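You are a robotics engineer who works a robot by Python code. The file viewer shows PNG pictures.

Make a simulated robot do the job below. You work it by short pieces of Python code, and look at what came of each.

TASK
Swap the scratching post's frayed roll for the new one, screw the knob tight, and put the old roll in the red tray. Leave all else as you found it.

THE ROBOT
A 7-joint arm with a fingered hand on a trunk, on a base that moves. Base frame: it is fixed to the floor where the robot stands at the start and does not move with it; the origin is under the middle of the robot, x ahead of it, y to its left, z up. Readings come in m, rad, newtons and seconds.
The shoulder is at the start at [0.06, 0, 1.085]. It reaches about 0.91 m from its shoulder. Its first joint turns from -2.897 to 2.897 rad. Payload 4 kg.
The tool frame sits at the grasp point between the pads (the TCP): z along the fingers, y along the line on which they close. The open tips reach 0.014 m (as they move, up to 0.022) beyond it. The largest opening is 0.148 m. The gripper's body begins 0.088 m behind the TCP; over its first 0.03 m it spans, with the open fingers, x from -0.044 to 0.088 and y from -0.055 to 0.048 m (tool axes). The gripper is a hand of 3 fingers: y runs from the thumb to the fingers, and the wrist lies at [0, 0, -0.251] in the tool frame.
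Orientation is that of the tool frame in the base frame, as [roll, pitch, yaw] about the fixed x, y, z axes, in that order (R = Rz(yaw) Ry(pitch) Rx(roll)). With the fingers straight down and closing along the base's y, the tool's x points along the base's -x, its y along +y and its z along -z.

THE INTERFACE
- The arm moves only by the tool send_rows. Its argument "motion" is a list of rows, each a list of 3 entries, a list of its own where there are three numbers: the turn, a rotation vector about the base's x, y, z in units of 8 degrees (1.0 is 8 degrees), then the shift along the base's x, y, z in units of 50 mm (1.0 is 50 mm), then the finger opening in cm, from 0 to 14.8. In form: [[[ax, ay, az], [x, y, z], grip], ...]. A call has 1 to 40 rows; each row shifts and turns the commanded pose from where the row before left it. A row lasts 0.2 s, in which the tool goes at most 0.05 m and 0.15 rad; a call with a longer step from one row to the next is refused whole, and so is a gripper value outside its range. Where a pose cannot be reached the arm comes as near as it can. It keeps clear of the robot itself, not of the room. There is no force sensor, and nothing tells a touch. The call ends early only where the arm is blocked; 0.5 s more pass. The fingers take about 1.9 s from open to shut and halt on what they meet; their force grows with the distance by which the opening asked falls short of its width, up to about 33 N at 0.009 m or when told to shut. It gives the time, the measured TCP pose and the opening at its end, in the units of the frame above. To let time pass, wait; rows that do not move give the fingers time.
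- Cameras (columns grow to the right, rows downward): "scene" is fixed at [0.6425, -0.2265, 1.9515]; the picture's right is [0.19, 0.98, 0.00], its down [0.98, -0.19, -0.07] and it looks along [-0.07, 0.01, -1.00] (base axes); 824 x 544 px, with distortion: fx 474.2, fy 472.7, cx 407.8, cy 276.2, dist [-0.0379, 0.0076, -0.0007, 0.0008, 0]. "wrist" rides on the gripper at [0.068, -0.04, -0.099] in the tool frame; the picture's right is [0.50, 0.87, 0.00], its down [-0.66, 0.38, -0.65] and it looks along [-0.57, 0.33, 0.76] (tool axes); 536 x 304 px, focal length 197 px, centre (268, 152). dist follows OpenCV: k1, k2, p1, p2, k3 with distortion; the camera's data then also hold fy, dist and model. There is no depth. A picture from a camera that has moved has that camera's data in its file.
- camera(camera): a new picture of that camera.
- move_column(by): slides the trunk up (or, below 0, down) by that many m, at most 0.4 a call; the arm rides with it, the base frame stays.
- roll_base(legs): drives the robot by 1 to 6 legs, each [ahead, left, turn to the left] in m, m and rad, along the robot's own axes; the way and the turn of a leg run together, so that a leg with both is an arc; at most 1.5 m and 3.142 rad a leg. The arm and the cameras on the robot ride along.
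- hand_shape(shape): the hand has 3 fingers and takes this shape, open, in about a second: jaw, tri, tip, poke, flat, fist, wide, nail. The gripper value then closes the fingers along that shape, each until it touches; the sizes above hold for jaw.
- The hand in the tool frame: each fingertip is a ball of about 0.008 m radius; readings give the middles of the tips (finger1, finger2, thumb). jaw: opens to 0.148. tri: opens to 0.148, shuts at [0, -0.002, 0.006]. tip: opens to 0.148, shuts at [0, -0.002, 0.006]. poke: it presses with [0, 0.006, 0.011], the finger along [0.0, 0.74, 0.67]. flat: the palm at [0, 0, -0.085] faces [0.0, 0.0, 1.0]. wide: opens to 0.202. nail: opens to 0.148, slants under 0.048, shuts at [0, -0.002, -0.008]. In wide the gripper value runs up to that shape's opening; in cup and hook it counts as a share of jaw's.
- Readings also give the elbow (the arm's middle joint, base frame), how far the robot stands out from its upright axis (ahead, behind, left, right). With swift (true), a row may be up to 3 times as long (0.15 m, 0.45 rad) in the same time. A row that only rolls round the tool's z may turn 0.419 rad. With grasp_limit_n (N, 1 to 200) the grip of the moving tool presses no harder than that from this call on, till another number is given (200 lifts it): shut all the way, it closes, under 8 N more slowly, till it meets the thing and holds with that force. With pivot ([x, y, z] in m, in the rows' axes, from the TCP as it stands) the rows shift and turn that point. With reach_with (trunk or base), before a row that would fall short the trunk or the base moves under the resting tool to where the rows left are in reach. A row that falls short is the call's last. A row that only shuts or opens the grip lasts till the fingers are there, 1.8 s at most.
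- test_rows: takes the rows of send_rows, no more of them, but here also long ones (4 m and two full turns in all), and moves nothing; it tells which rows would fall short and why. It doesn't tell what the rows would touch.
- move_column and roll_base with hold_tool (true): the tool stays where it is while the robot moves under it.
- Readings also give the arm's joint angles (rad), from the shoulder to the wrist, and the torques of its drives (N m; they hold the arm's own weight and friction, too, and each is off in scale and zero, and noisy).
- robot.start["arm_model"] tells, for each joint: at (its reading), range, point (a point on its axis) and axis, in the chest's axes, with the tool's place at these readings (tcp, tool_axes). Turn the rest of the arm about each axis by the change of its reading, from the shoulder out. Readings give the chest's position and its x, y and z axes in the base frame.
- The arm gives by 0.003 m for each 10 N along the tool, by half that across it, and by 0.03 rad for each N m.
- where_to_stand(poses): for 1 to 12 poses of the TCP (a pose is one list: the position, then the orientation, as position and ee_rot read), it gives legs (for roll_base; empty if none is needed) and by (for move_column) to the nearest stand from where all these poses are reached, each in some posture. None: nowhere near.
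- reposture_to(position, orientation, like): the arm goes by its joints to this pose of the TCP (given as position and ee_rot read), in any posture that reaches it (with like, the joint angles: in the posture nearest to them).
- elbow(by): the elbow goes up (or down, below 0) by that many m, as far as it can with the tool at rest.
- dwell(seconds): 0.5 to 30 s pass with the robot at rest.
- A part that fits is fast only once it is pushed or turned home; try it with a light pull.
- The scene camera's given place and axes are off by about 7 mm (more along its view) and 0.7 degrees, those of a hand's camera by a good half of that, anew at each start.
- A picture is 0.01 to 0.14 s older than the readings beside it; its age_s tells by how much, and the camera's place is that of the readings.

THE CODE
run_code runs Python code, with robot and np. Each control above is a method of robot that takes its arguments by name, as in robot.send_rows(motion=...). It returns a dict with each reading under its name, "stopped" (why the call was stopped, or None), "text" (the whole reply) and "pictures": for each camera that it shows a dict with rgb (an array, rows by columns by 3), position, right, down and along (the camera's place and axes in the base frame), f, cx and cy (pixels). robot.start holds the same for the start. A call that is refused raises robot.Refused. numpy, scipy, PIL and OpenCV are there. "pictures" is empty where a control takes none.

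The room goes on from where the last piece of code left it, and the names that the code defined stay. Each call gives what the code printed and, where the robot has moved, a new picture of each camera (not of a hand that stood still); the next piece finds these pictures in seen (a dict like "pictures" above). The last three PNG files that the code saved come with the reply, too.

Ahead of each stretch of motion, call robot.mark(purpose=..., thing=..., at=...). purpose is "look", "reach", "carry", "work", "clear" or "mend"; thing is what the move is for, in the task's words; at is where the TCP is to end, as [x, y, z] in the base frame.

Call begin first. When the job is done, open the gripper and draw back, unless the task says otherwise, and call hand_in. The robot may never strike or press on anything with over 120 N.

Request:
begin()

```text
The code runs in /workdir/runs/start0.
time_s: 0.0
position: [0.2192, -0.2507, 1.1775]
ee_rot: [-3.141, 0.0, -3.141]
width: 0.1477
shape: jaw
fingertips: [[0.0701, 0.0406, 0.0056], [-0.0708, 0.0407, 0.0061], [-0.0004, -0.0819, 0.0057]]
joint angles: [0.365, -0.229, -0.52, 1.861, -0.113, 1.482, -2.433]
joint torques: [-0.34, -3.58, 0.56, -6.86, -0.03, 0.05, 0.04]
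elbow: [0.0096, -0.0009, 1.4202]
trunk travel left (down, up): [-0.52, 0.07]
robot x, y, heading: [0.0005, 0.0001, 0.001]
stands out: [0.302, 0.285, 0.317, 0.341]
chest position: [-0.001, -0.0001, 1.0843]
chest axes: [[1.0, 0.0, 0.0], [0.0, 1.0, 0.0], [0.0, 0.0, 1.0]]
at 0 s; pictures: scene, wrist
```

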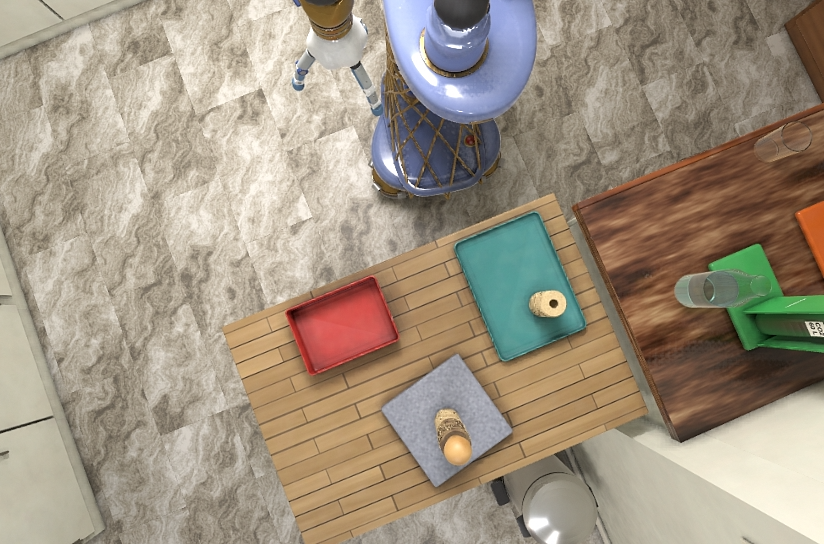

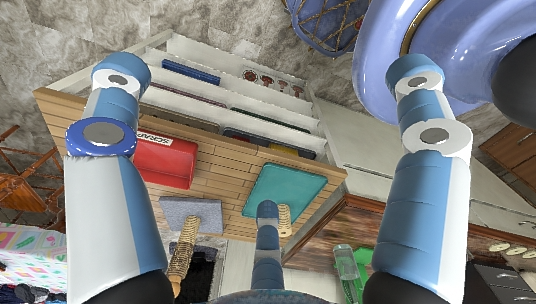

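```python
import numpy as np, cv2
from PIL import Image
s=robot.start
print(s.keys())
for k,v in s.items():
    if k not in('pictures','text'): print(k,v)
for n,p in s['pictures'].items():
    print(n,{k:(v if k!='rgb' else v.shape) for k,v in p.items()})
sc=s['pictures']['scene']['rgb']; wr=s['pictures']['wrist']['rgb']
def crop(img,x0,y0,x1,y1,k,name):
    im=Image.fromarray(img[y0:y1,x0:x1]).resize(((x1-x0)*k,(y1-y0)*k),Image.BICUBIC); im.save(name)
crop(sc,370,340,530,500,6,'a.png')
crop(sc,440,200,600,370,6,'b.png')
crop(wr,120,120,340,304,5,'c.png')
```

```text
dict_keys(['stopped', 'text', 'time_s', 'position', 'ee_rot', 'width', 'shape', 'fingertips', 'joint angles', 'joint torques', 'elbow', 'trunk travel left (down, up)', 'robot x, y, heading', 'stands out', 'chest position', 'chest axes', 'pictures', 'arm_model'])
stopped None
time_s 0.0
position [0.2192, -0.2507, 1.1775]
ee_rot [-3.141, 0.0, -3.141]
width 0.1477
shape jaw
fingertips [[0.0701, 0.0406, 0.0056], [-0.0708, 0.0407, 0.0061], [-0.0004, -0.0819, 0.0057]]
joint angles [0.365, -0.229, -0.52, 1.861, -0.113, 1.482, -2.433]
joint torques [-0.34, -3.58, 0.56, -6.86, -0.03, 0.05, 0.04]
elbow [0.0096, -0.0009, 1.4202]
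trunk travel left (down, up) [-0.52, 0.07]
robot x, y, heading [0.0005, 0.0001, 0.001]
stands out [0.302, 0.285, 0.317, 0.341]
chest position [-0.001, -0.0001, 1.0843]
chest axes [[1.0, 0.0, 0.0], [0.0, 1.0, 0.0], [0.0, 0.0, 1.0]]
arm_model {'at': [0.36442, -0.22934, -0.51958, 1.86104, -0.1138, 1.48091, -2.43351], 'range': [[-2.86234, 2.86234], [-1.46608, 2.05949], [-2.56563, 2.56563], [0.03491, 2.56563], [-2.86234, 2.86234], [-2.00713, 2.00713], [-3.00197, 3.00197]], 'point': [[0.06, 0.0, -0.1617], [0.06, 0.0, 0.0002], [0.0386, 0.0082, 0.0985], [0.0109, -0.0007, 0.3352], [0.077, -0.0842, 0.362], [0.2195, -0.2505, 0.3423], [0.2195, -0.2505, 0.2723]], 'axis': [[0.0, 0.0, -1.0], [0.3564, 0.9343, 0.0], [-0.2123, 0.081, 0.9738], [0.7612, 0.6386, 0.1129], [0.6479, -0.7564, -0.0898], [0.7594, 0.6506, -0.0002], [-0.0002, -0.0001, -1.0]], 'slides': [False, False, False, False, False, False, False], 'tcp': [0.2194, -0.2505, 0.0916], 'tool_axes': [[-1.0, -0.0003, 0.0002], [-0.0003, 1.0, -0.0001], [-0.0002, -0.0001, -1.0]]}
scene {'position': array([ 0.6425, -0.2265,  1.9515]), 'right': array([0.1923, 0.9813, 0.    ]), 'down': array([ 0.9787, -0.1918, -0.073 ]), 'along': array([-0.0716,  0.014 , -0.9973]), 'f': 474.2, 'cx': 407.8, 'cy': 276.2, 'fy': 472.7, 'dist': array([-0.0379,  0.0076, -0.0007,  0.0008,  0.    ]), 'model': 'radial', 'age_s': 0.1, 'rgb': (544, 824, 3)}
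wrist {'position': array([ 0.1515, -0.2901,  1.2748]), 'right': array([-4.998e-01,  8.662e-01,  8.000e-04]), 'down': array([0.6558, 0.3778, 0.6536]), 'along': array([ 0.5657,  0.3272, -0.7568]), 'f': 197.0, 'cx': 268.0, 'cy': 152.0, 'age_s': 0.106, 'rgb': (304, 536, 3)}
at 0 s; pictures: a.png, b.png, c.png
```

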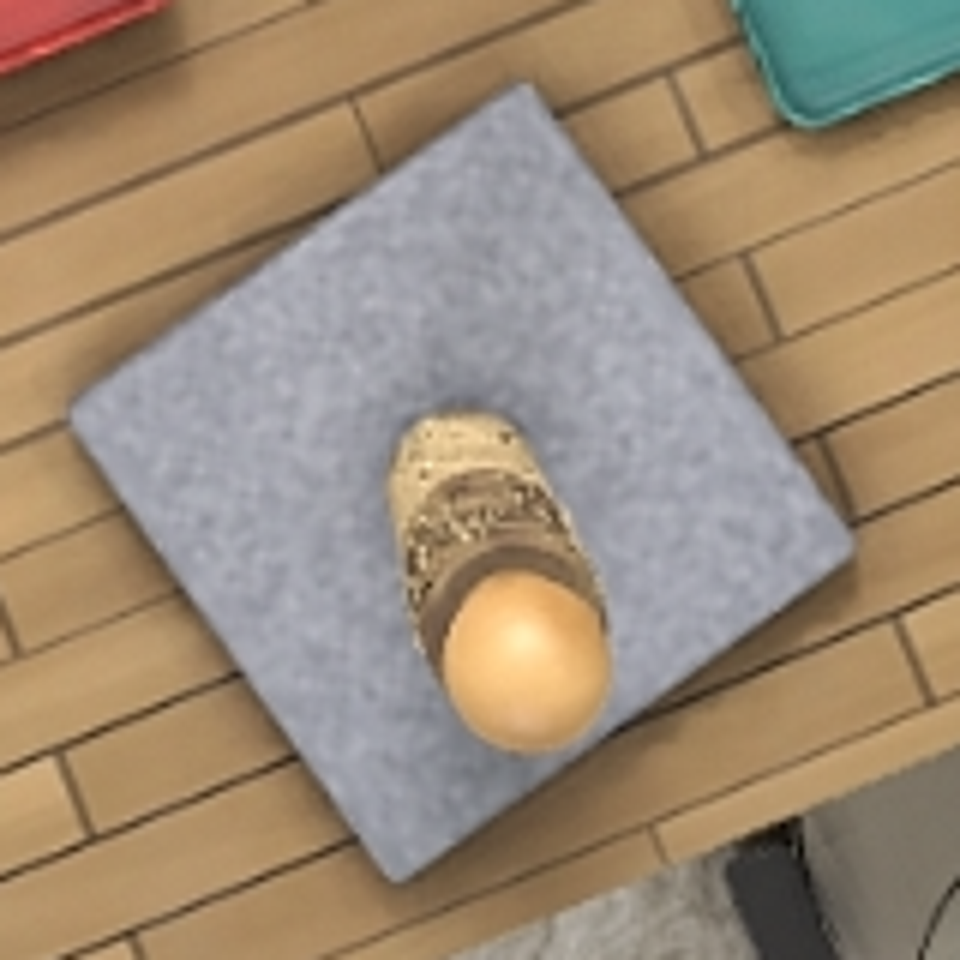

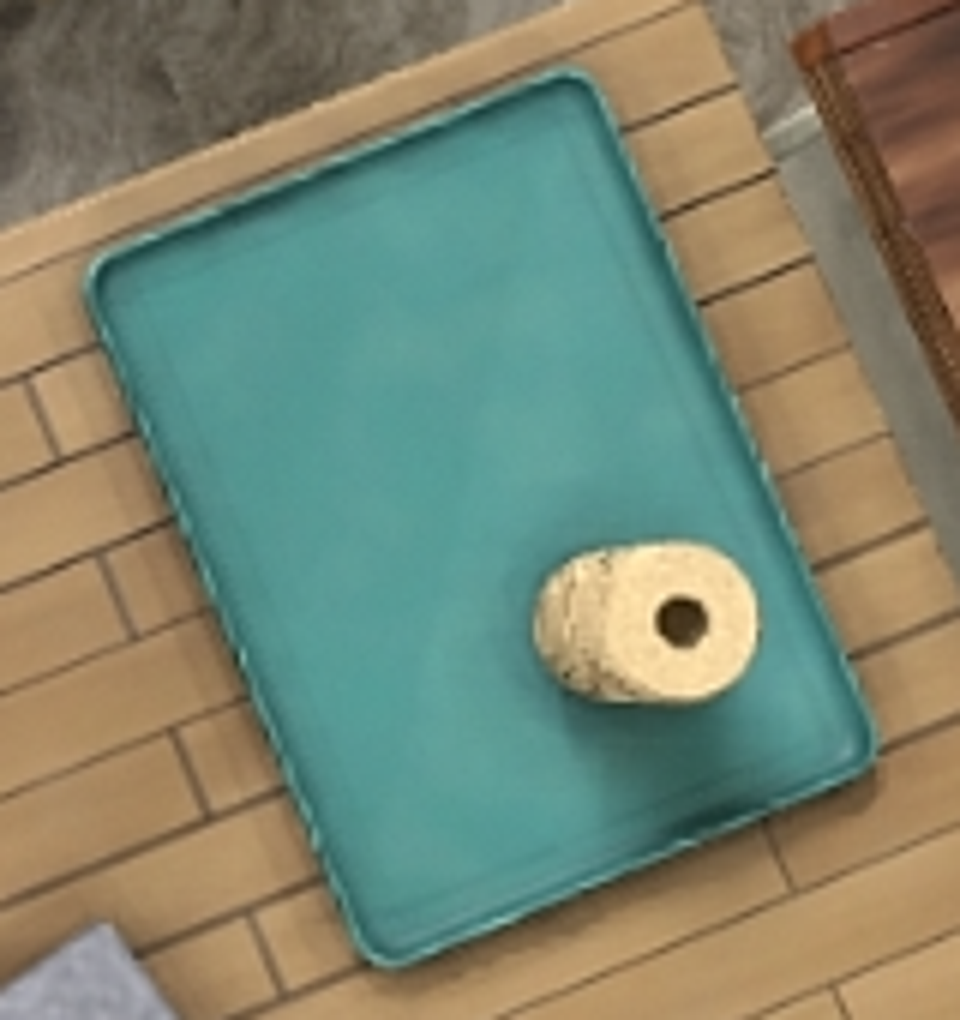

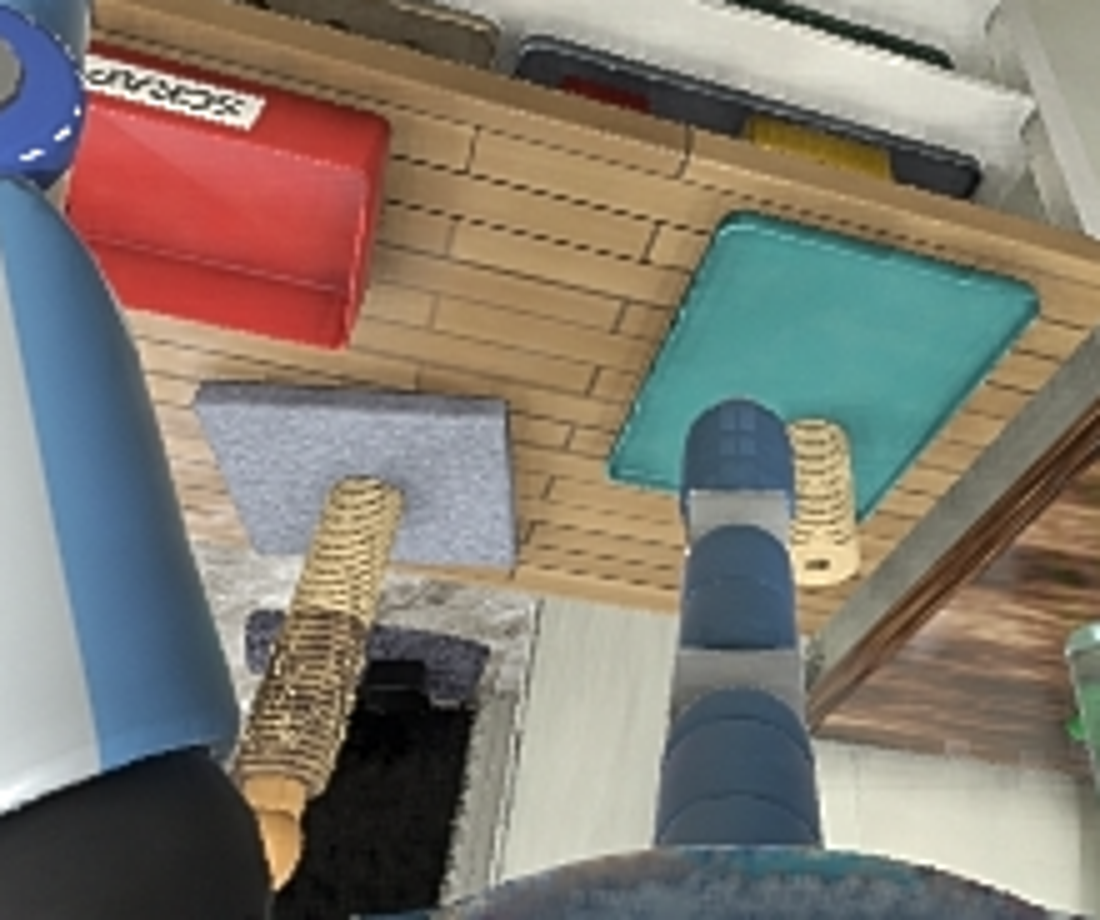

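```python
from scipy.spatial.transform import Rotation as Rot
def ray(p,u,v):
    K=np.array([[p['f'],0,p['cx']],[0,p.get('fy',p['f']),p['cy']],[0,0,1.]])
    d=np.array(p.get('dist',np.zeros(5)),float)
    x,y=cv2.undistortPoints(np.array([[[u,v]]],float),K,d)[0,0]
    r=np.array(p['along'])+x*np.array(p['right'])+y*np.array(p['down'])
    return np.array(p['position'],float),r/np.linalg.norm(r)
def proj(p,X):
    X=np.atleast_2d(X)-np.array(p['position'])
    c=np.stack([X@p['right'],X@p['down'],X@p['along']],1)
    K=np.array([[p['f'],0,p['cx']],[0,p.get('fy',p['f']),p['cy']],[0,0,1.]])
    d=np.array(p.get('dist',np.zeros(5)),float)
    return cv2.projectPoints(c,np.zeros(3),np.zeros(3),K,d)[0][:,0]
def onz(p,u,v,z):
    o,r=ray(p,u,v); return o+r*(z-o[2])/r[2]
def tri(*obs):
    A=np.zeros((3,3));b=np.zeros(3);R=[ray(*o) for o in obs]
    for o,r in R:
        M=np.eye(3)-np.outer(r,r);A+=M;b+=M@o
    X=np.linalg.solve(A,b)
    return X.round(4),[round(float(np.linalg.norm(np.cross(X-o,r))),4) for o,r in R]
S0=s['pictures']['scene'];W0=s['pictures']['wrist']
A=lambda x,y:(S0,370+x/6-.5,340+y/6-.5)
B=lambda x,y:(S0,440+x/6-.5,200+y/6-.5)
C=lambda x,y:(W0,120+x/5-.5,120+y/5-.5)
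print('base corner near-left',tri(A(527,85),C(506,415)))
print('base corner near-right',tri(A(70,412),C(196,403)))
print('base corner far-left',tri(A(855,545),C(516,568)))
print('roll hole',tri(B(682,621),C(817,565)))
print('tray',tri(B(88,268),C(730,213)),tri(B(588,68),C(1040,290)),tri(B(378,968),C(610,478)))
print('table corner',tri((S0,553,193),(W0,347,171)),tri((S0,223,327),(W0,33,92)))
print('knob',tri(A(528,662),C(262,850)))
print('red',tri((S0,374,276),C(388,122)),tri((S0,399,339),C(345,348)))
crop(wr,150,200,220,304,9,'c.png')
crop(sc,270,260,420,390,6,'b.png')
```

```text
base corner near-left (array([ 0.7614, -0.1348,  0.8536]), [0.0009, 0.0009])
base corner near-right (array([ 0.8483, -0.3306,  0.8595]), [0.002, 0.002])
base corner far-left (array([ 0.9541, -0.0491,  0.8628]), [0.0015, 0.0015])
roll hole (array([0.6864, 0.0787, 0.9457]), [0.001, 0.001])
tray (array([ 0.5101, -0.0904,  0.8463]), [0.0009, 0.0009]) (array([0.4703, 0.1191, 0.8454]), [0.0016, 0.0016]) (array([ 0.7973, -0.0358,  0.8553]), [0.0002, 0.0002])
table corner (array([0.4304, 0.1736, 0.8232]), [0.0005, 0.0005]) (array([ 0.5956, -0.6655,  0.8332]), [0.003, 0.003])
knob (array([ 0.9017, -0.1891,  1.0966]), [0.0014, 0.0014])
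red (array([ 0.5473, -0.2894,  0.843 ]), [0.0008, 0.0008]) (array([ 0.7009, -0.259 ,  0.8837]), [0.001, 0.001])
at 0 s; pictures: c.png, b.png
```

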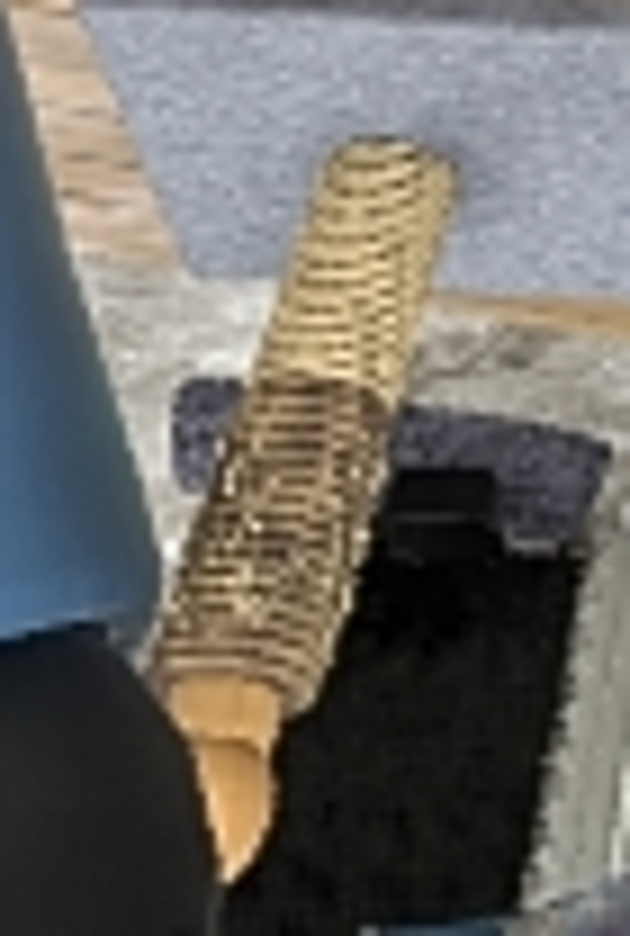

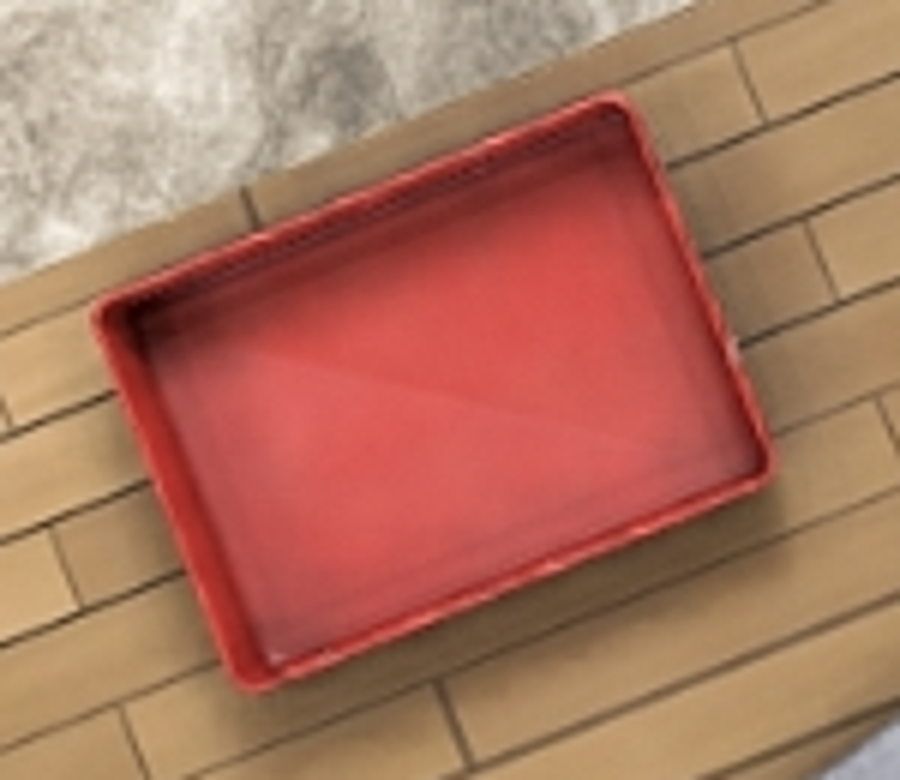

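```python
crop(sc,280,0,580,260,4,'a.png')
crop(wr,20,0,400,200,3,'b.png')
for z in (0,0.05,0.1,0.2):
    print(z,onz(W0,172,33,z).round(3),onz(W0,305,81,z).round(3), 'base front',onz(S0,430,196,z).round(3),onz(S0,385,196,z).round(3),onz(S0,499,170,z).round(3))
for uv in [(553,193),(223,327),(648,414),(303,543)]: print(onz(S0,*uv,0.835).round(3))
def td(p,yaw=np.pi): return list(p)+[np.pi,0,yaw]
for z in (1.10,1.14,1.18):
    print(z,robot.where_to_stand(poses=[td([0.90,-0.19,z])])['text'])
```

```text
0 [ 0.609 -0.648  0.   ] [0.454 0.164 0.   ] base front [ 0.189 -0.043  0.   ] [ 0.153 -0.228  0.   ] [0.135 0.264 0.   ]
0.05 [ 0.591 -0.634  0.05 ] [0.442 0.147 0.05 ] base front [ 0.201 -0.048  0.05 ] [ 0.166 -0.228  0.05 ] [0.148 0.251 0.05 ]
0.1 [ 0.573 -0.62   0.1  ] [0.43  0.129 0.1  ] base front [ 0.212 -0.053  0.1  ] [ 0.178 -0.228  0.1  ] [0.161 0.239 0.1  ]
0.2 [ 0.537 -0.592  0.2  ] [0.407 0.093 0.2  ] base front [ 0.236 -0.062  0.2  ] [ 0.203 -0.228  0.2  ] [0.187 0.213 0.2  ]
[0.432 0.17  0.835]
[ 0.597 -0.662  0.835]
[0.989 0.278 0.835]
[ 1.122 -0.566  0.835]
1.1 legs: [[0.3, -0.3, 0.0], [0.0, 0.0, 0.262]]
by: 0.0
1.14 legs: [[0.3, -0.3, 0.0], [0.0, 0.0, 0.262]]
by: 0.0
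1.18 legs: None
by: None
at 0 s; pictures: scene, wrist, a.png, b.png
```

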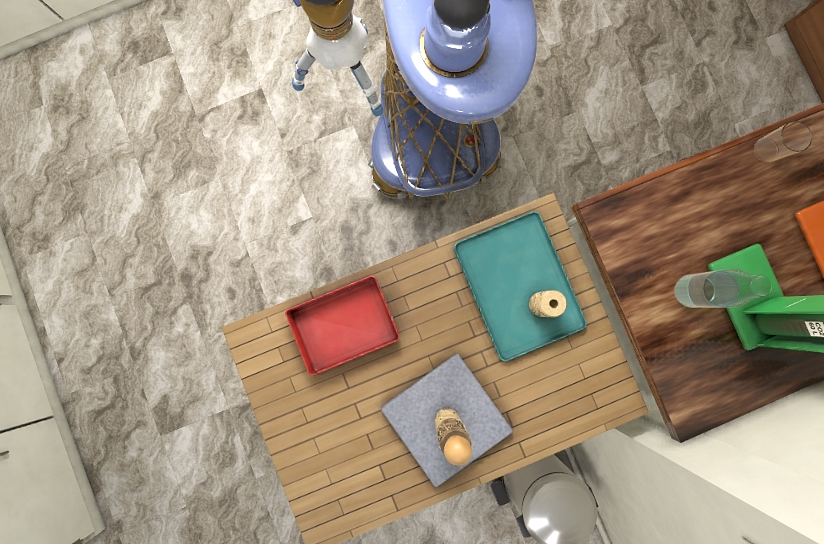

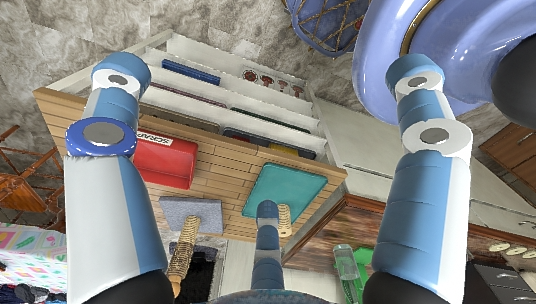

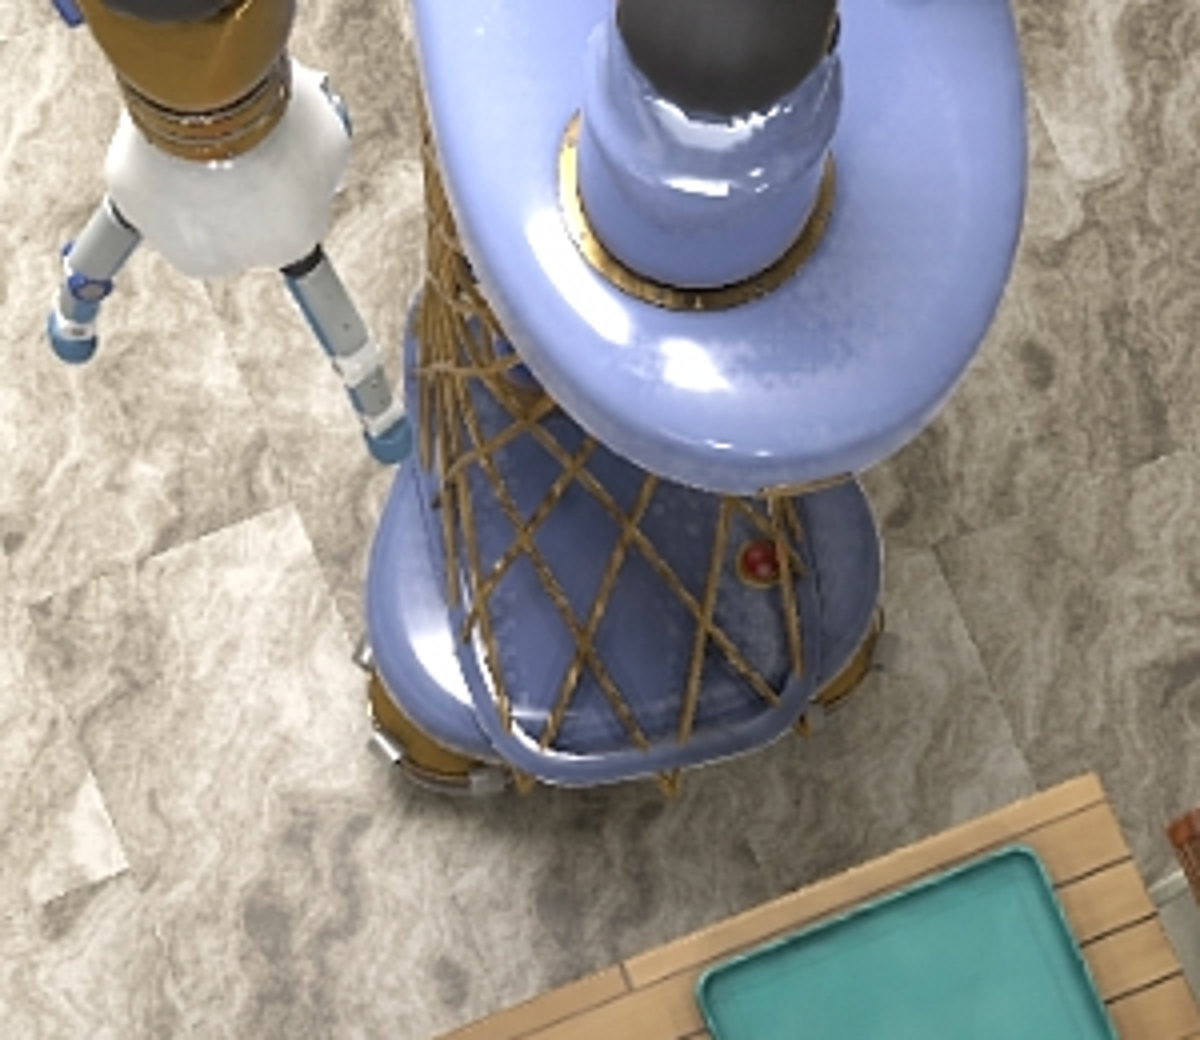

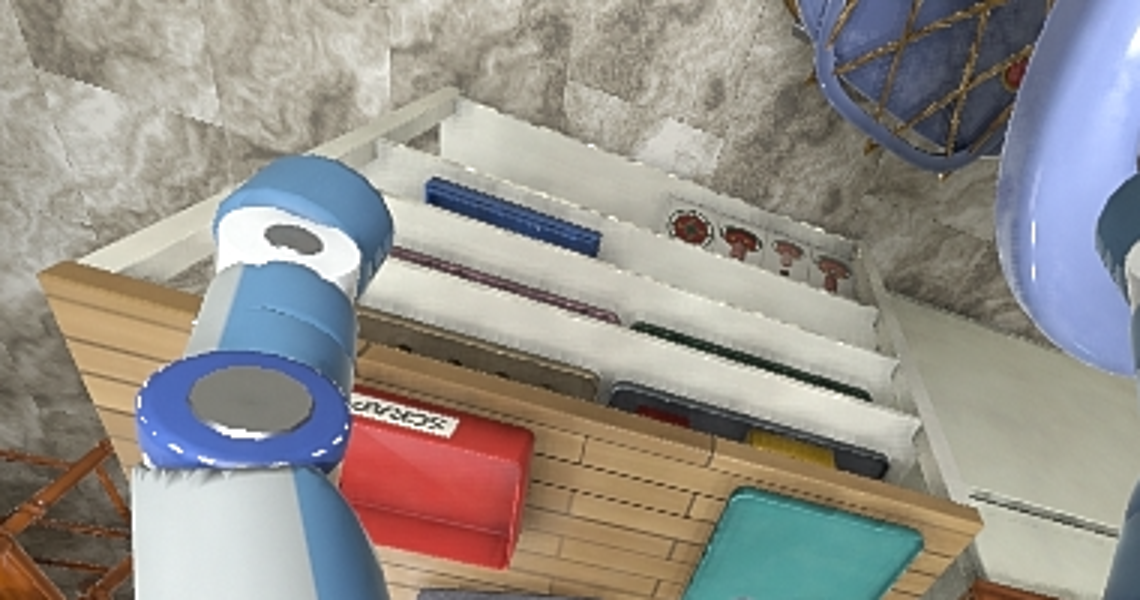

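```python
A2=lambda x,y:(S0,280+x/4-.5,y/4-.5)
B2=lambda x,y:(W0,20+x/3-.5,y/3-.5)
for a in [(524,792),(670,794),(805,732)]:
    for b in [(870,150),(943,177),(803,28)]:
        print(a,b,tri(A2(*a),B2(*b)))
print('button',tri(A2(760,562),B2(1018,72)))
for z in (.85,.9): print(z,onz(*A2(760,493),z).round(3))
am=s['arm_model']; q0=np.array(am['at']); Pj=np.array(am['point']); Aj=np.array(am['axis']); Aj/=np.linalg.norm(Aj,axis=1)[:,None]
rng=np.array(am['range'])
def fk(q):
    R=np.eye(3);t=np.zeros(3);pts=[]
    for i in range(7):
        pts.append(R@Pj[i]+t)
        Ri=Rot.from_rotvec(Aj[i]*(q[i]-q0[i])).as_matrix()
        t=R@(Pj[i]-Ri@Pj[i])+t;R=R@Ri
    return R@np.array(am['tcp'])+t,R@np.array(am['tool_axes']).T,pts
for q4 in (0.035,0.1,0.2,0.3,0.4,0.5,0.7,1.0):
    q=q0.copy();q[3]=q4
    _,_,pts=fk(q);print(q4,np.linalg.norm(pts[5]-pts[1]).round(4))
crop(wr,270,0,400,130,8,'b.png')
```

```text
(524, 792) (870, 150) (array([ 0.2644, -0.1079,  0.4832]), [0.0506, 0.0506])
(524, 792) (943, 177) (array([ 0.2656, -0.1   ,  0.6524]), [0.0884, 0.0884])
(524, 792) (803, 28) (array([ 0.1897, -0.1387,  0.0287]), [0.0131, 0.0131])
(670, 794) (870, 150) (array([ 0.2646, -0.003 ,  0.2524]), [0.0051, 0.0051])
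(670, 794) (943, 177) (array([0.2601, 0.0157, 0.4121]), [0.0591, 0.0591])
(670, 794) (803, 28) (array([ 0.2007, -0.0582, -0.0304]), [0.0865, 0.0865])
(805, 732) (870, 150) (array([0.251 , 0.0636, 0.2539]), [0.0613, 0.0613])
(805, 732) (943, 177) (array([0.2353, 0.1243, 0.2609]), [0.0014, 0.0014])
(805, 732) (803, 28) (array([ 0.2292, -0.0531,  0.4191]), [0.1493, 0.1493])
button (array([0.0744, 0.1149, 0.2723]), [0.0022, 0.0022])
0.85 [0.229 0.005 0.85 ]
0.9 [ 0.248 -0.006  0.9  ]
0.035 0.6613
0.1 0.6629
0.2 0.6641
0.3 0.6636
0.4 0.6614
0.5 0.6576
0.7 0.6451
1.0 0.6143
at 0 s; pictures: b.png
```

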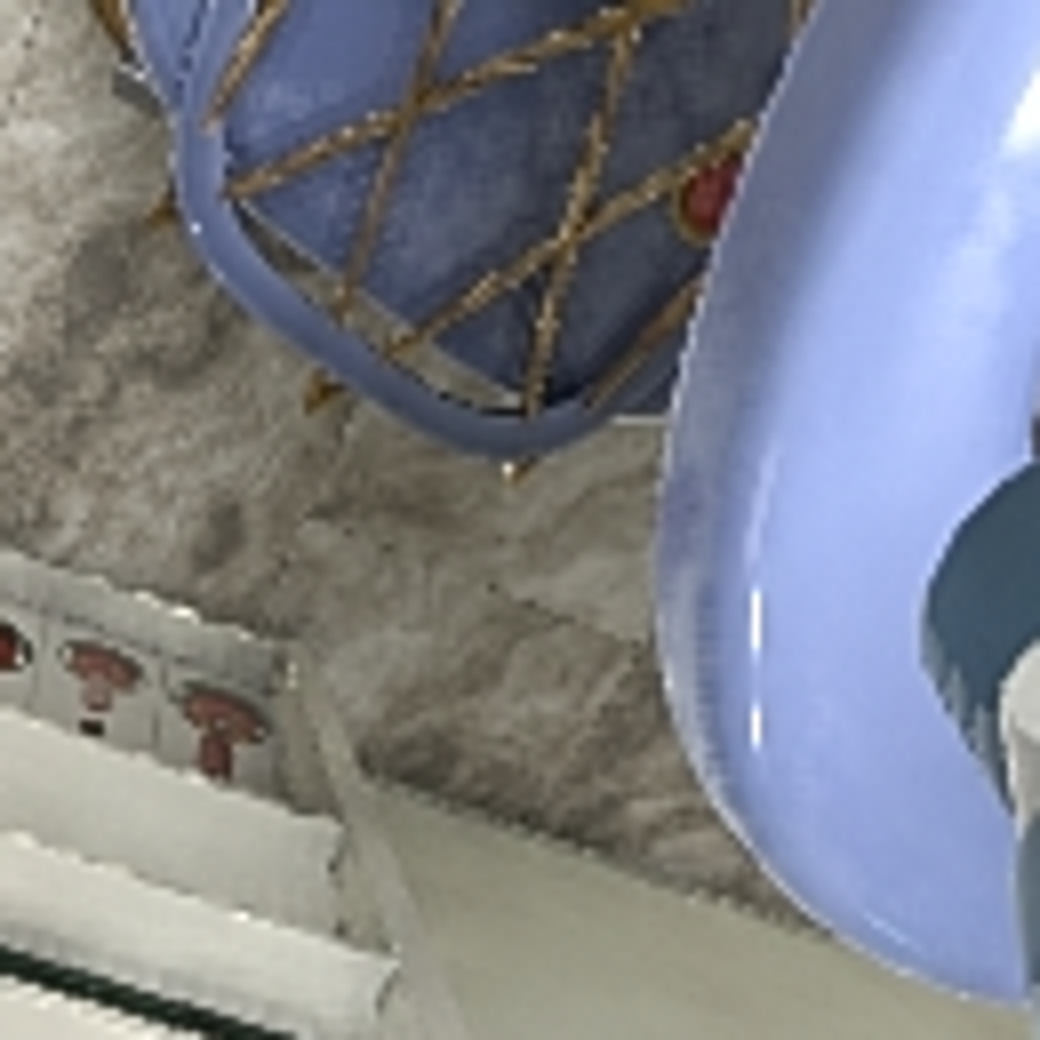

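```python
def Rm(e): return Rot.from_euler('xyz',e).as_matrix()
def mkrows(p0,R0,way,step=0.04,astep=0.12):
    rows=[];p=np.array(p0,float);R=R0
    for (p1,R1,g) in way:
        d=np.array(p1)-p; rv=Rot.from_matrix(R1@R.T).as_rotvec()
        n=max(1,int(np.ceil(max(np.linalg.norm(d)/step,np.linalg.norm(rv)/astep))))
        for i in range(n): rows.append([list(map(float,np.degrees(rv)/8/n)),list(map(float,d/0.05/n)),float(g)])
        p=np.array(p1,float);R=R1
    return rows
p0=np.array(s['position']);R0=Rm(s['ee_rot'])
for d in (0.60,0.612,0.625):
    way=[([0.06+d,0,1.0],R0,14.8)]
    rows=mkrows(p0,R0,way,0.05);n0=len(rows)
    rows+=[[[0,0,0],[0,0,0.2],14.8]]*12
    r=robot.test_rows(motion=rows);print(d,n0,r['text'])
```

```text
0.6 11 every row is in reach
fingertips at the last pose, as now bent (base frame): [[0.589, 0.041, 1.113], [0.731, 0.041, 1.113], [0.661, -0.082, 1.113]]
0.612 11 would fall short: row 21, 22, 23 (row 21: the arm is stretched; short by 0.007 m and 0.0 rad; the last pose is in reach with the trunk moved by 0.05 m; with reach_with the robot looks for a place from which the rows are in reach)
fingertips at the last pose, as now bent (base frame): [[0.602, 0.041, 1.113], [0.744, 0.041, 1.113], [0.673, -0.082, 1.113]]
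0.625 12 would fall short: row 19, 21, 22, 23 (row 19: the arm is stretched; short by 0.01 m and 0.0 rad; no clear posture reaches the last pose from here; it does with the base 0.1 m ahead and 0.0 to the left; it does with the tool turned by [0.367, -0.367, 0.0] rad about the base axes; with reach_with the robot looks for a place from which the rows are in reach)
fingertips at the last pose, as now bent (base frame): [[0.614, 0.041, 1.113], [0.756, 0.041, 1.113], [0.685, -0.082, 1.113]]
at 0 s; pictures: scene, wrist
```

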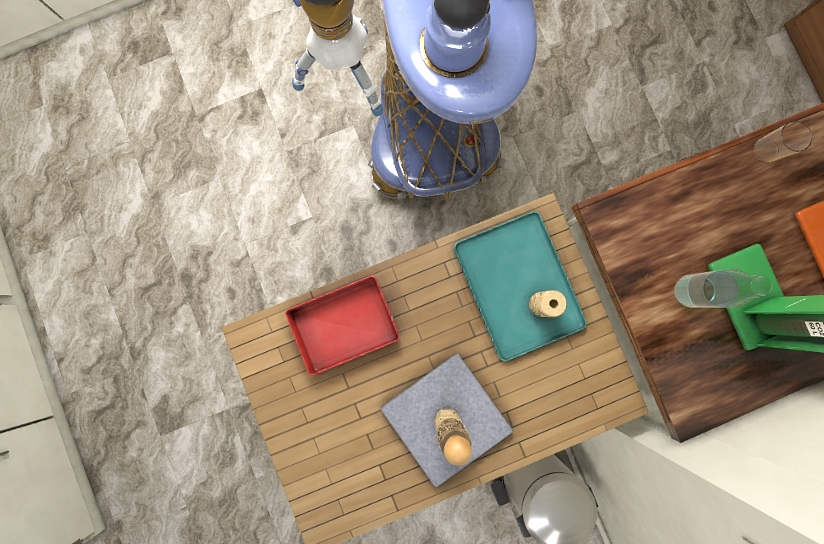

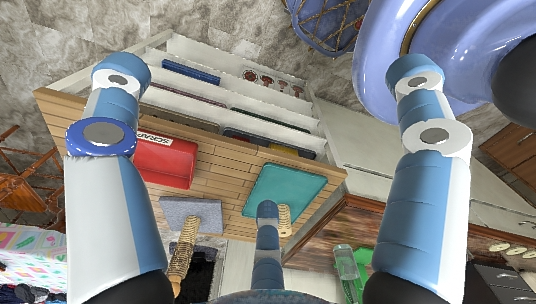

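```python
def circ(c,r,z,n=60):
    a=np.linspace(0,2*np.pi,n);return np.stack([c[0]+r*np.cos(a),c[1]+r*np.sin(a),np.full(n,z)],1)
def sph(p,c,r,n=60):
    c=np.array(c);d=c-np.array(p['position']);L=np.linalg.norm(d);d/=L
    u=np.cross(d,[1,0.3,0.1]);u/=np.linalg.norm(u);v=np.cross(d,u)
    a=np.linspace(0,2*np.pi,n);rr=r*np.sqrt(1-r*r/L/L)
    return c-d*r*r/L+rr*(np.outer(np.cos(a),u)+np.outer(np.sin(a),v))
def overlay(p,box,k,curves,name,col=(0,255,0)):
    x0,y0,x1,y1=box
    im=np.array(Image.fromarray(p['rgb'][y0:y1,x0:x1]).resize(((x1-x0)*k,(y1-y0)*k),Image.BICUBIC))
    for c in curves:
        uv=(proj(p,c)+0.5-[x0,y0])*k
        cv2.polylines(im,[np.round(uv).astype(np.int32)],False,col,1,cv2.LINE_AA)
    Image.fromarray(im).save(name)
c=(0.9015,-0.190)
for p,box,k,nm in((S0,(420,395,490,475),12,'a.png'),(W0,(150,200,220,304),9,'b.png')):
    overlay(p,box,k,[circ(c,.028,.858),circ(c,.028,.958),circ(c,.028,1.058),circ(c,.018,1.078),sph(p,(*c,1.097),.025)],nm)
c2=(0.6864,0.0787)
overlay(S0,(515,275,580,330),14,[circ(c2,.028,.9457),circ(c2,.009,.9457),circ(c2,.028,.84)],'c.png')
```

```text
at 0 s; pictures: a.png, b.png, c.png
```

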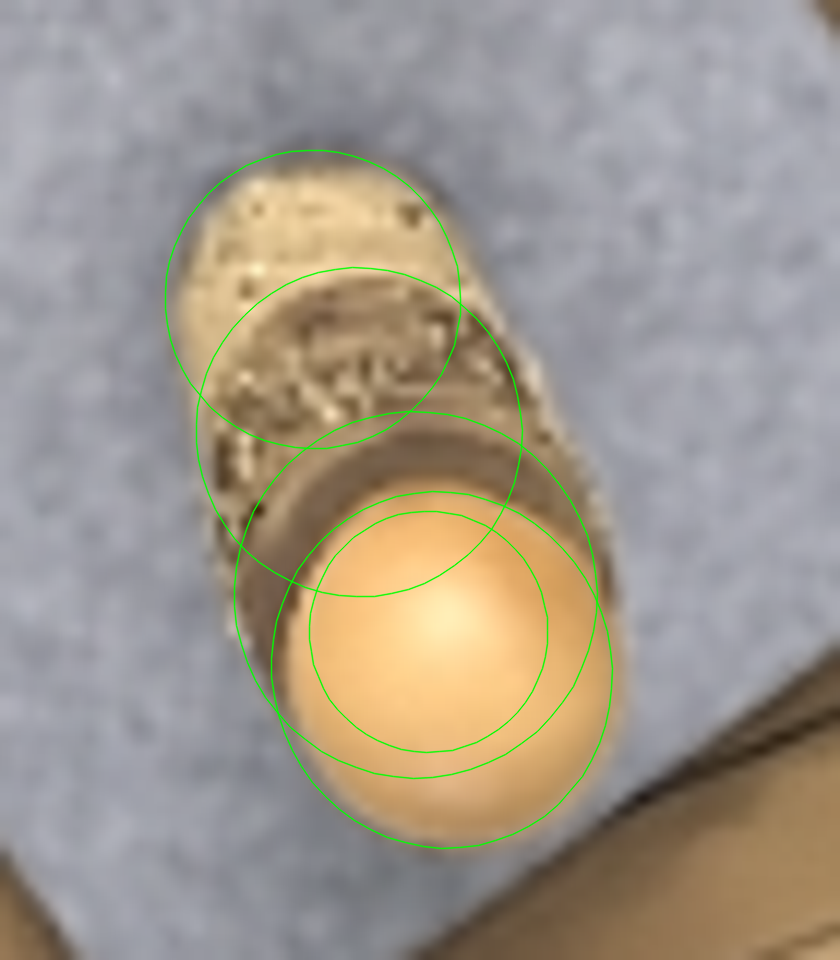

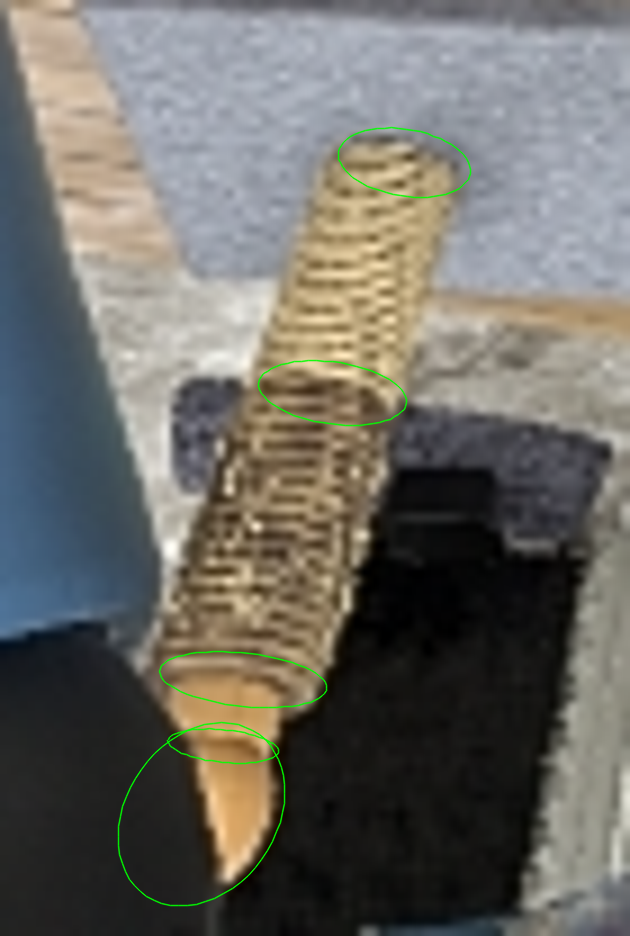

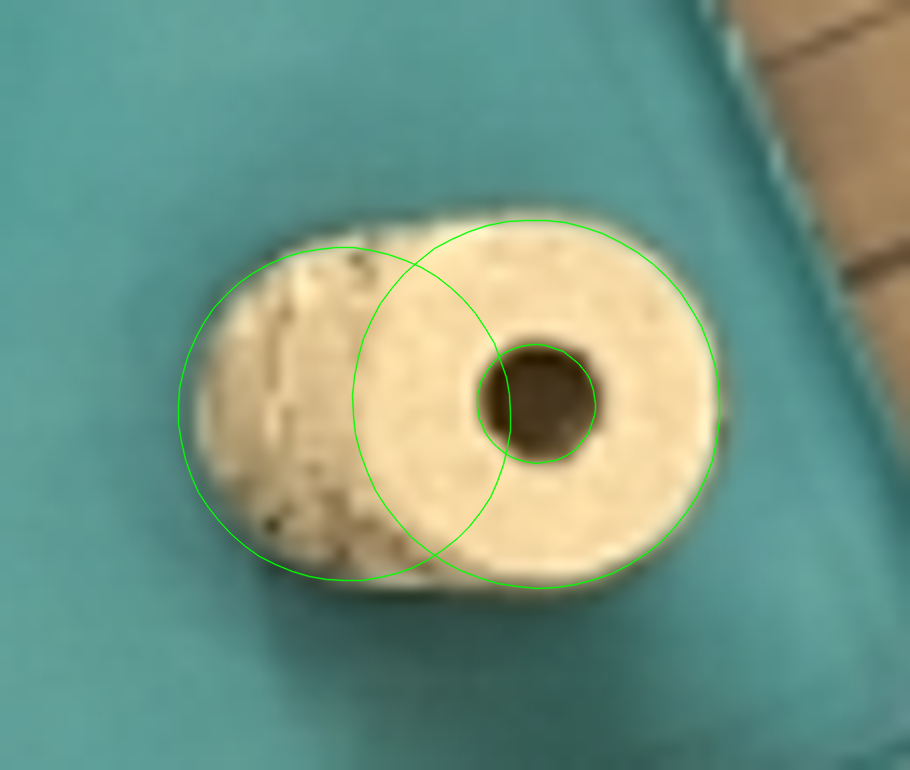

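```python
th=0.196;nv=np.array([np.cos(th),np.sin(th)]);tv=np.array([-np.sin(th),np.cos(th)])
D=0.175*nv+(np.array([0.9015,-0.19])@tv)*tv
V=np.array([[np.sin(th)/th,-(1-np.cos(th))/th],[(1-np.cos(th))/th,np.sin(th)/th]])
leg=np.linalg.solve(V,D);print(D,leg)
robot.mark(purpose='reach',thing='knob',at=[0.902,-0.19,1.10])
r=robot.move_column(by=0.07);print(r['text'])
r=robot.roll_base(legs=[[float(leg[0]),float(leg[1]),th]]);print(r['text'])
```

```text
[ 0.24213372 -0.32091653] [ 0.20990825 -0.34361762]
time_s: 1.4
position: [0.2183, -0.2502, 1.2455]
ee_rot: [-3.141, 0.0, -3.141]
width: 0.1477
shape: jaw
fingertips: [[0.0701, 0.0406, 0.0056], [-0.0708, 0.0407, 0.0061], [-0.0004, -0.0819, 0.0057]]
joint angles: [0.365, -0.23, -0.52, 1.864, -0.113, 1.48, -2.433]
joint torques: [-0.21, -3.91, 0.92, -7.01, -0.08, 0.11, 0.05]
elbow: [0.0111, -0.0036, 1.4901]
trunk travel left (down, up): [-0.59, 0.0]
robot x, y, heading: [0.0005, 0.0001, 0.001]
stands out: [0.302, 0.285, 0.317, 0.341]
chest position: [0.0003, -0.0005, 1.1554]
chest axes: [[1.0, 0.0, 0.0], [0.0, 1.0, -0.0001], [0.0, 0.0001, 1.0]]
time_s: 4.2
position: [0.508, -0.5308, 1.2465]
ee_rot: [3.14, 0.0, -2.952]
width: 0.1477
shape: jaw
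fingertips: [[0.0701, 0.0406, 0.0056], [-0.0708, 0.0407, 0.0061], [-0.0004, -0.0819, 0.0057]]
joint angles: [0.365, -0.229, -0.52, 1.861, -0.113, 1.48, -2.433]
joint torques: [-0.41, -3.49, 0.7, -6.78, -0.06, 0.05, 0.03]
elbow: [0.2567, -0.3241, 1.4873]
trunk travel left (down, up): [-0.59, 0.0]
robot x, y, heading: [0.2432, -0.3291, 0.189]
stands out: [0.302, 0.349, 0.318, 0.342]
chest position: [0.2456, -0.3259, 1.154]
chest axes: [[0.982, 0.1891, -0.0001], [-0.1891, 0.982, 0.0001], [0.0002, -0.0001, 1.0]]
at 4 s; pictures: scene, wrist
```

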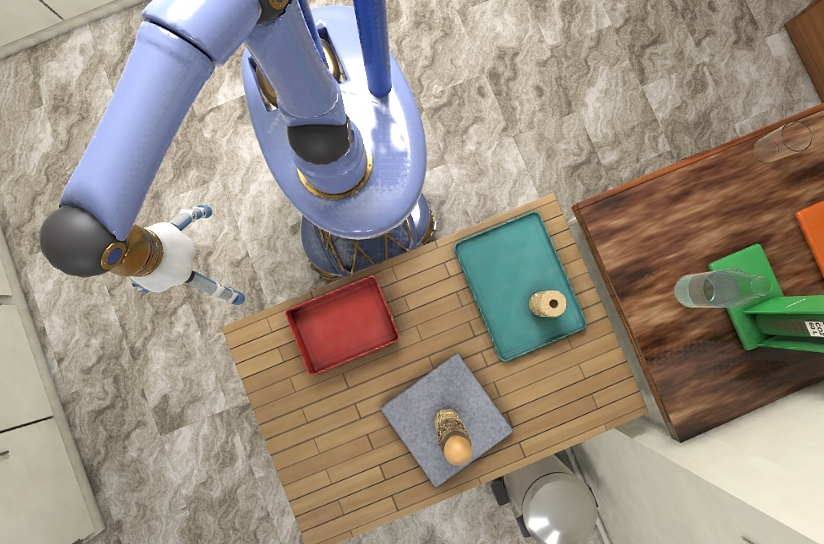

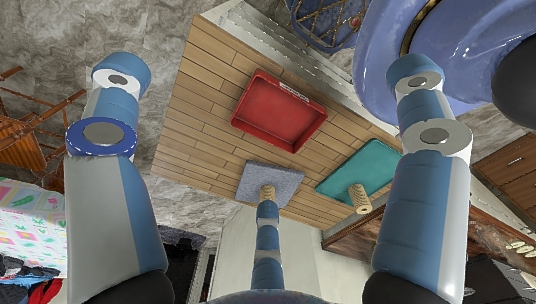

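```python
S1=seen['scene'];W1=seen['wrist'];r1=r
crop(W1['rgb'],230,0,400,110,6,'a.png')
crop(W1['rgb'],210,120,410,240,6,'b.png')
crop(S1['rgb'],120,190,260,320,7,'c.png')
print({k:v for k,v in W1.items() if k!='rgb'})
```

```text
{'position': array([ 0.4514, -0.5826,  1.3447]), 'right': array([-6.565e-01,  7.543e-01, -4.000e-04]), 'down': array([0.5703, 0.4968, 0.6542]), 'along': array([ 0.4937,  0.4292, -0.7564]), 'f': 197.0, 'cx': 268.0, 'cy': 152.0, 'age_s': 0.08}
at 4 s; pictures: a.png, b.png, c.png
```

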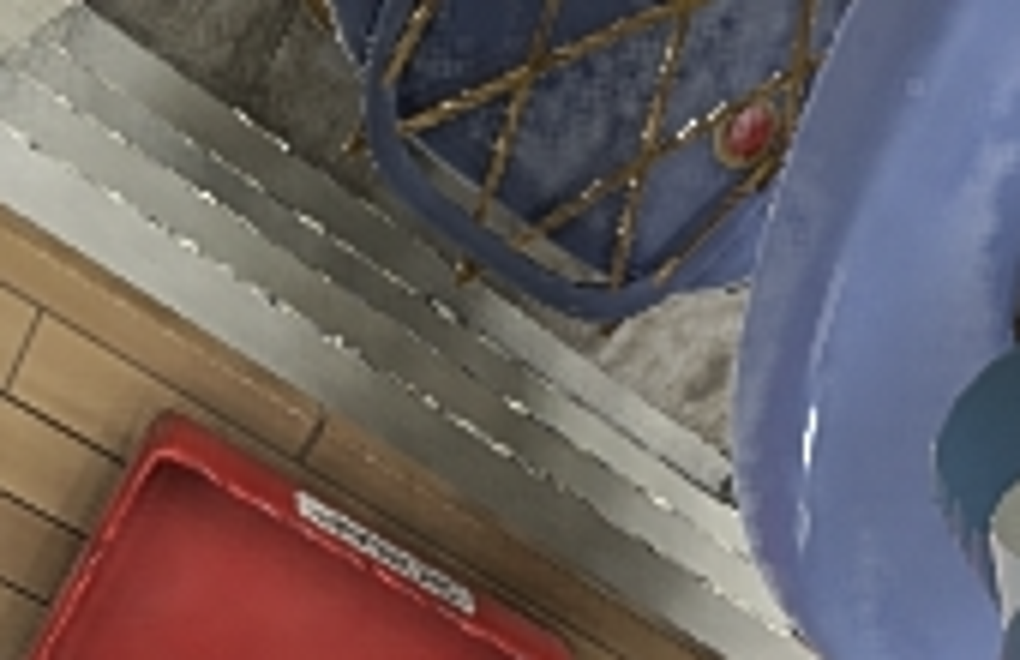

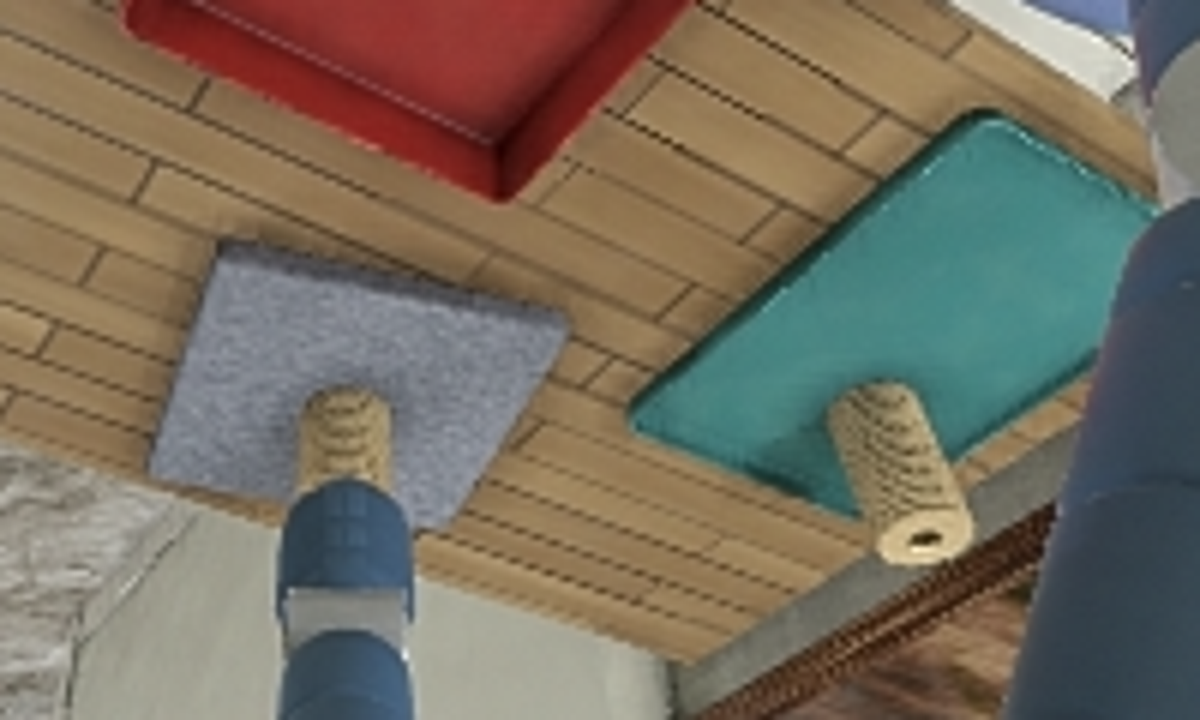

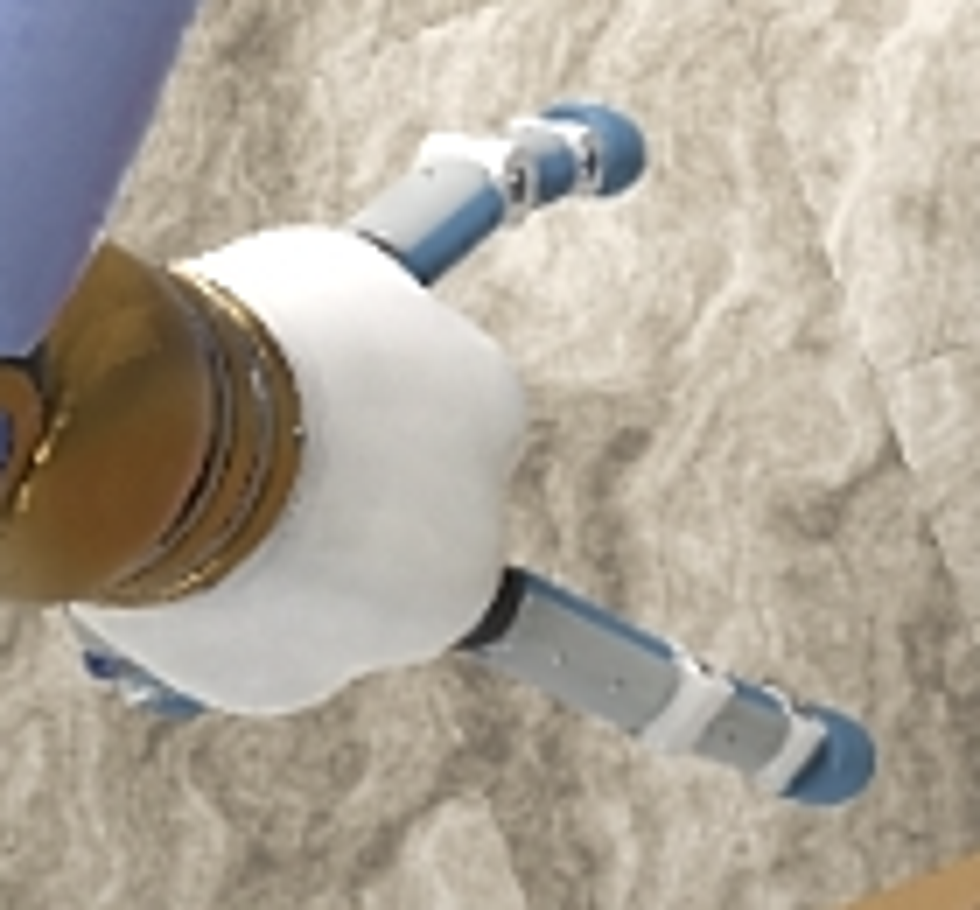

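```python
from scipy.optimize import least_squares
def adj(p,x):
    # x: rot(3) in cam axes, shift(3) in cam axes
    M=np.stack([p['right'],p['down'],p['along']],1); U,_,Vt=np.linalg.svd(M);M=U@Vt
    M2=M@Rot.from_rotvec(x[:3]).as_matrix()
    q=dict(p);q['position']=np.array(p['position'])+M@x[3:];q['right'],q['down'],q['along']=M2.T
    return q
def tips(r): return np.array(r['position'])+np.array(r['fingertips'])@Rm(r['ee_rot']).T
Bw=lambda x,y:(W1,210+x/6-.5,120+y/6-.5)
Cs=lambda x,y:(S1,120+x/7-.5,190+y/7-.5)
pts={'b1':[A(527,82),C(508,417),Bw(570,330)],'b2':[A(68,412),C(195,403),Bw(218,262)],'b3':[A(857,545),C(517,568),Bw(441,531)],'b4':[A(397,886),Bw(148,479)],
 'hole':[(S0,515+540/14-.5,275+401/14-.5),C(817,565),Bw(926,540)],
 'tc':[(S0,222.5,326.5),B2(38,273),(W1,191,21)]}
crop(W1['rgb'],140,0,340,180,5,'a.png')
crop(S0['rgb'],280,40,400,130,8,'b.png')
T1=tips(r1);T0=tips(s)
print(proj(S1,T1),Cs(600,150)[1:],Cs(827,755)[1:])
print(proj(S0,T0));print(proj(W1,T1))
crop(W1['rgb'],60,30,480,240,3,'c.png')
```

```text
[[203.34610813 210.09251144]
 [235.20883348 295.29841696]
 [144.57720805 282.33863111]] (205.21428571428572, 210.92857142857142) (237.64285714285714, 297.3571428571429)
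[[362.37669001  29.03584094]
 [377.56088987 105.6038081 ]
 [299.70676562  80.38979338]]
[[407.18760477  74.55114343]
 [269.69258658 207.70747166]
 [134.90961073  73.08836476]]
at 4 s; pictures: a.png, b.png, c.png
```

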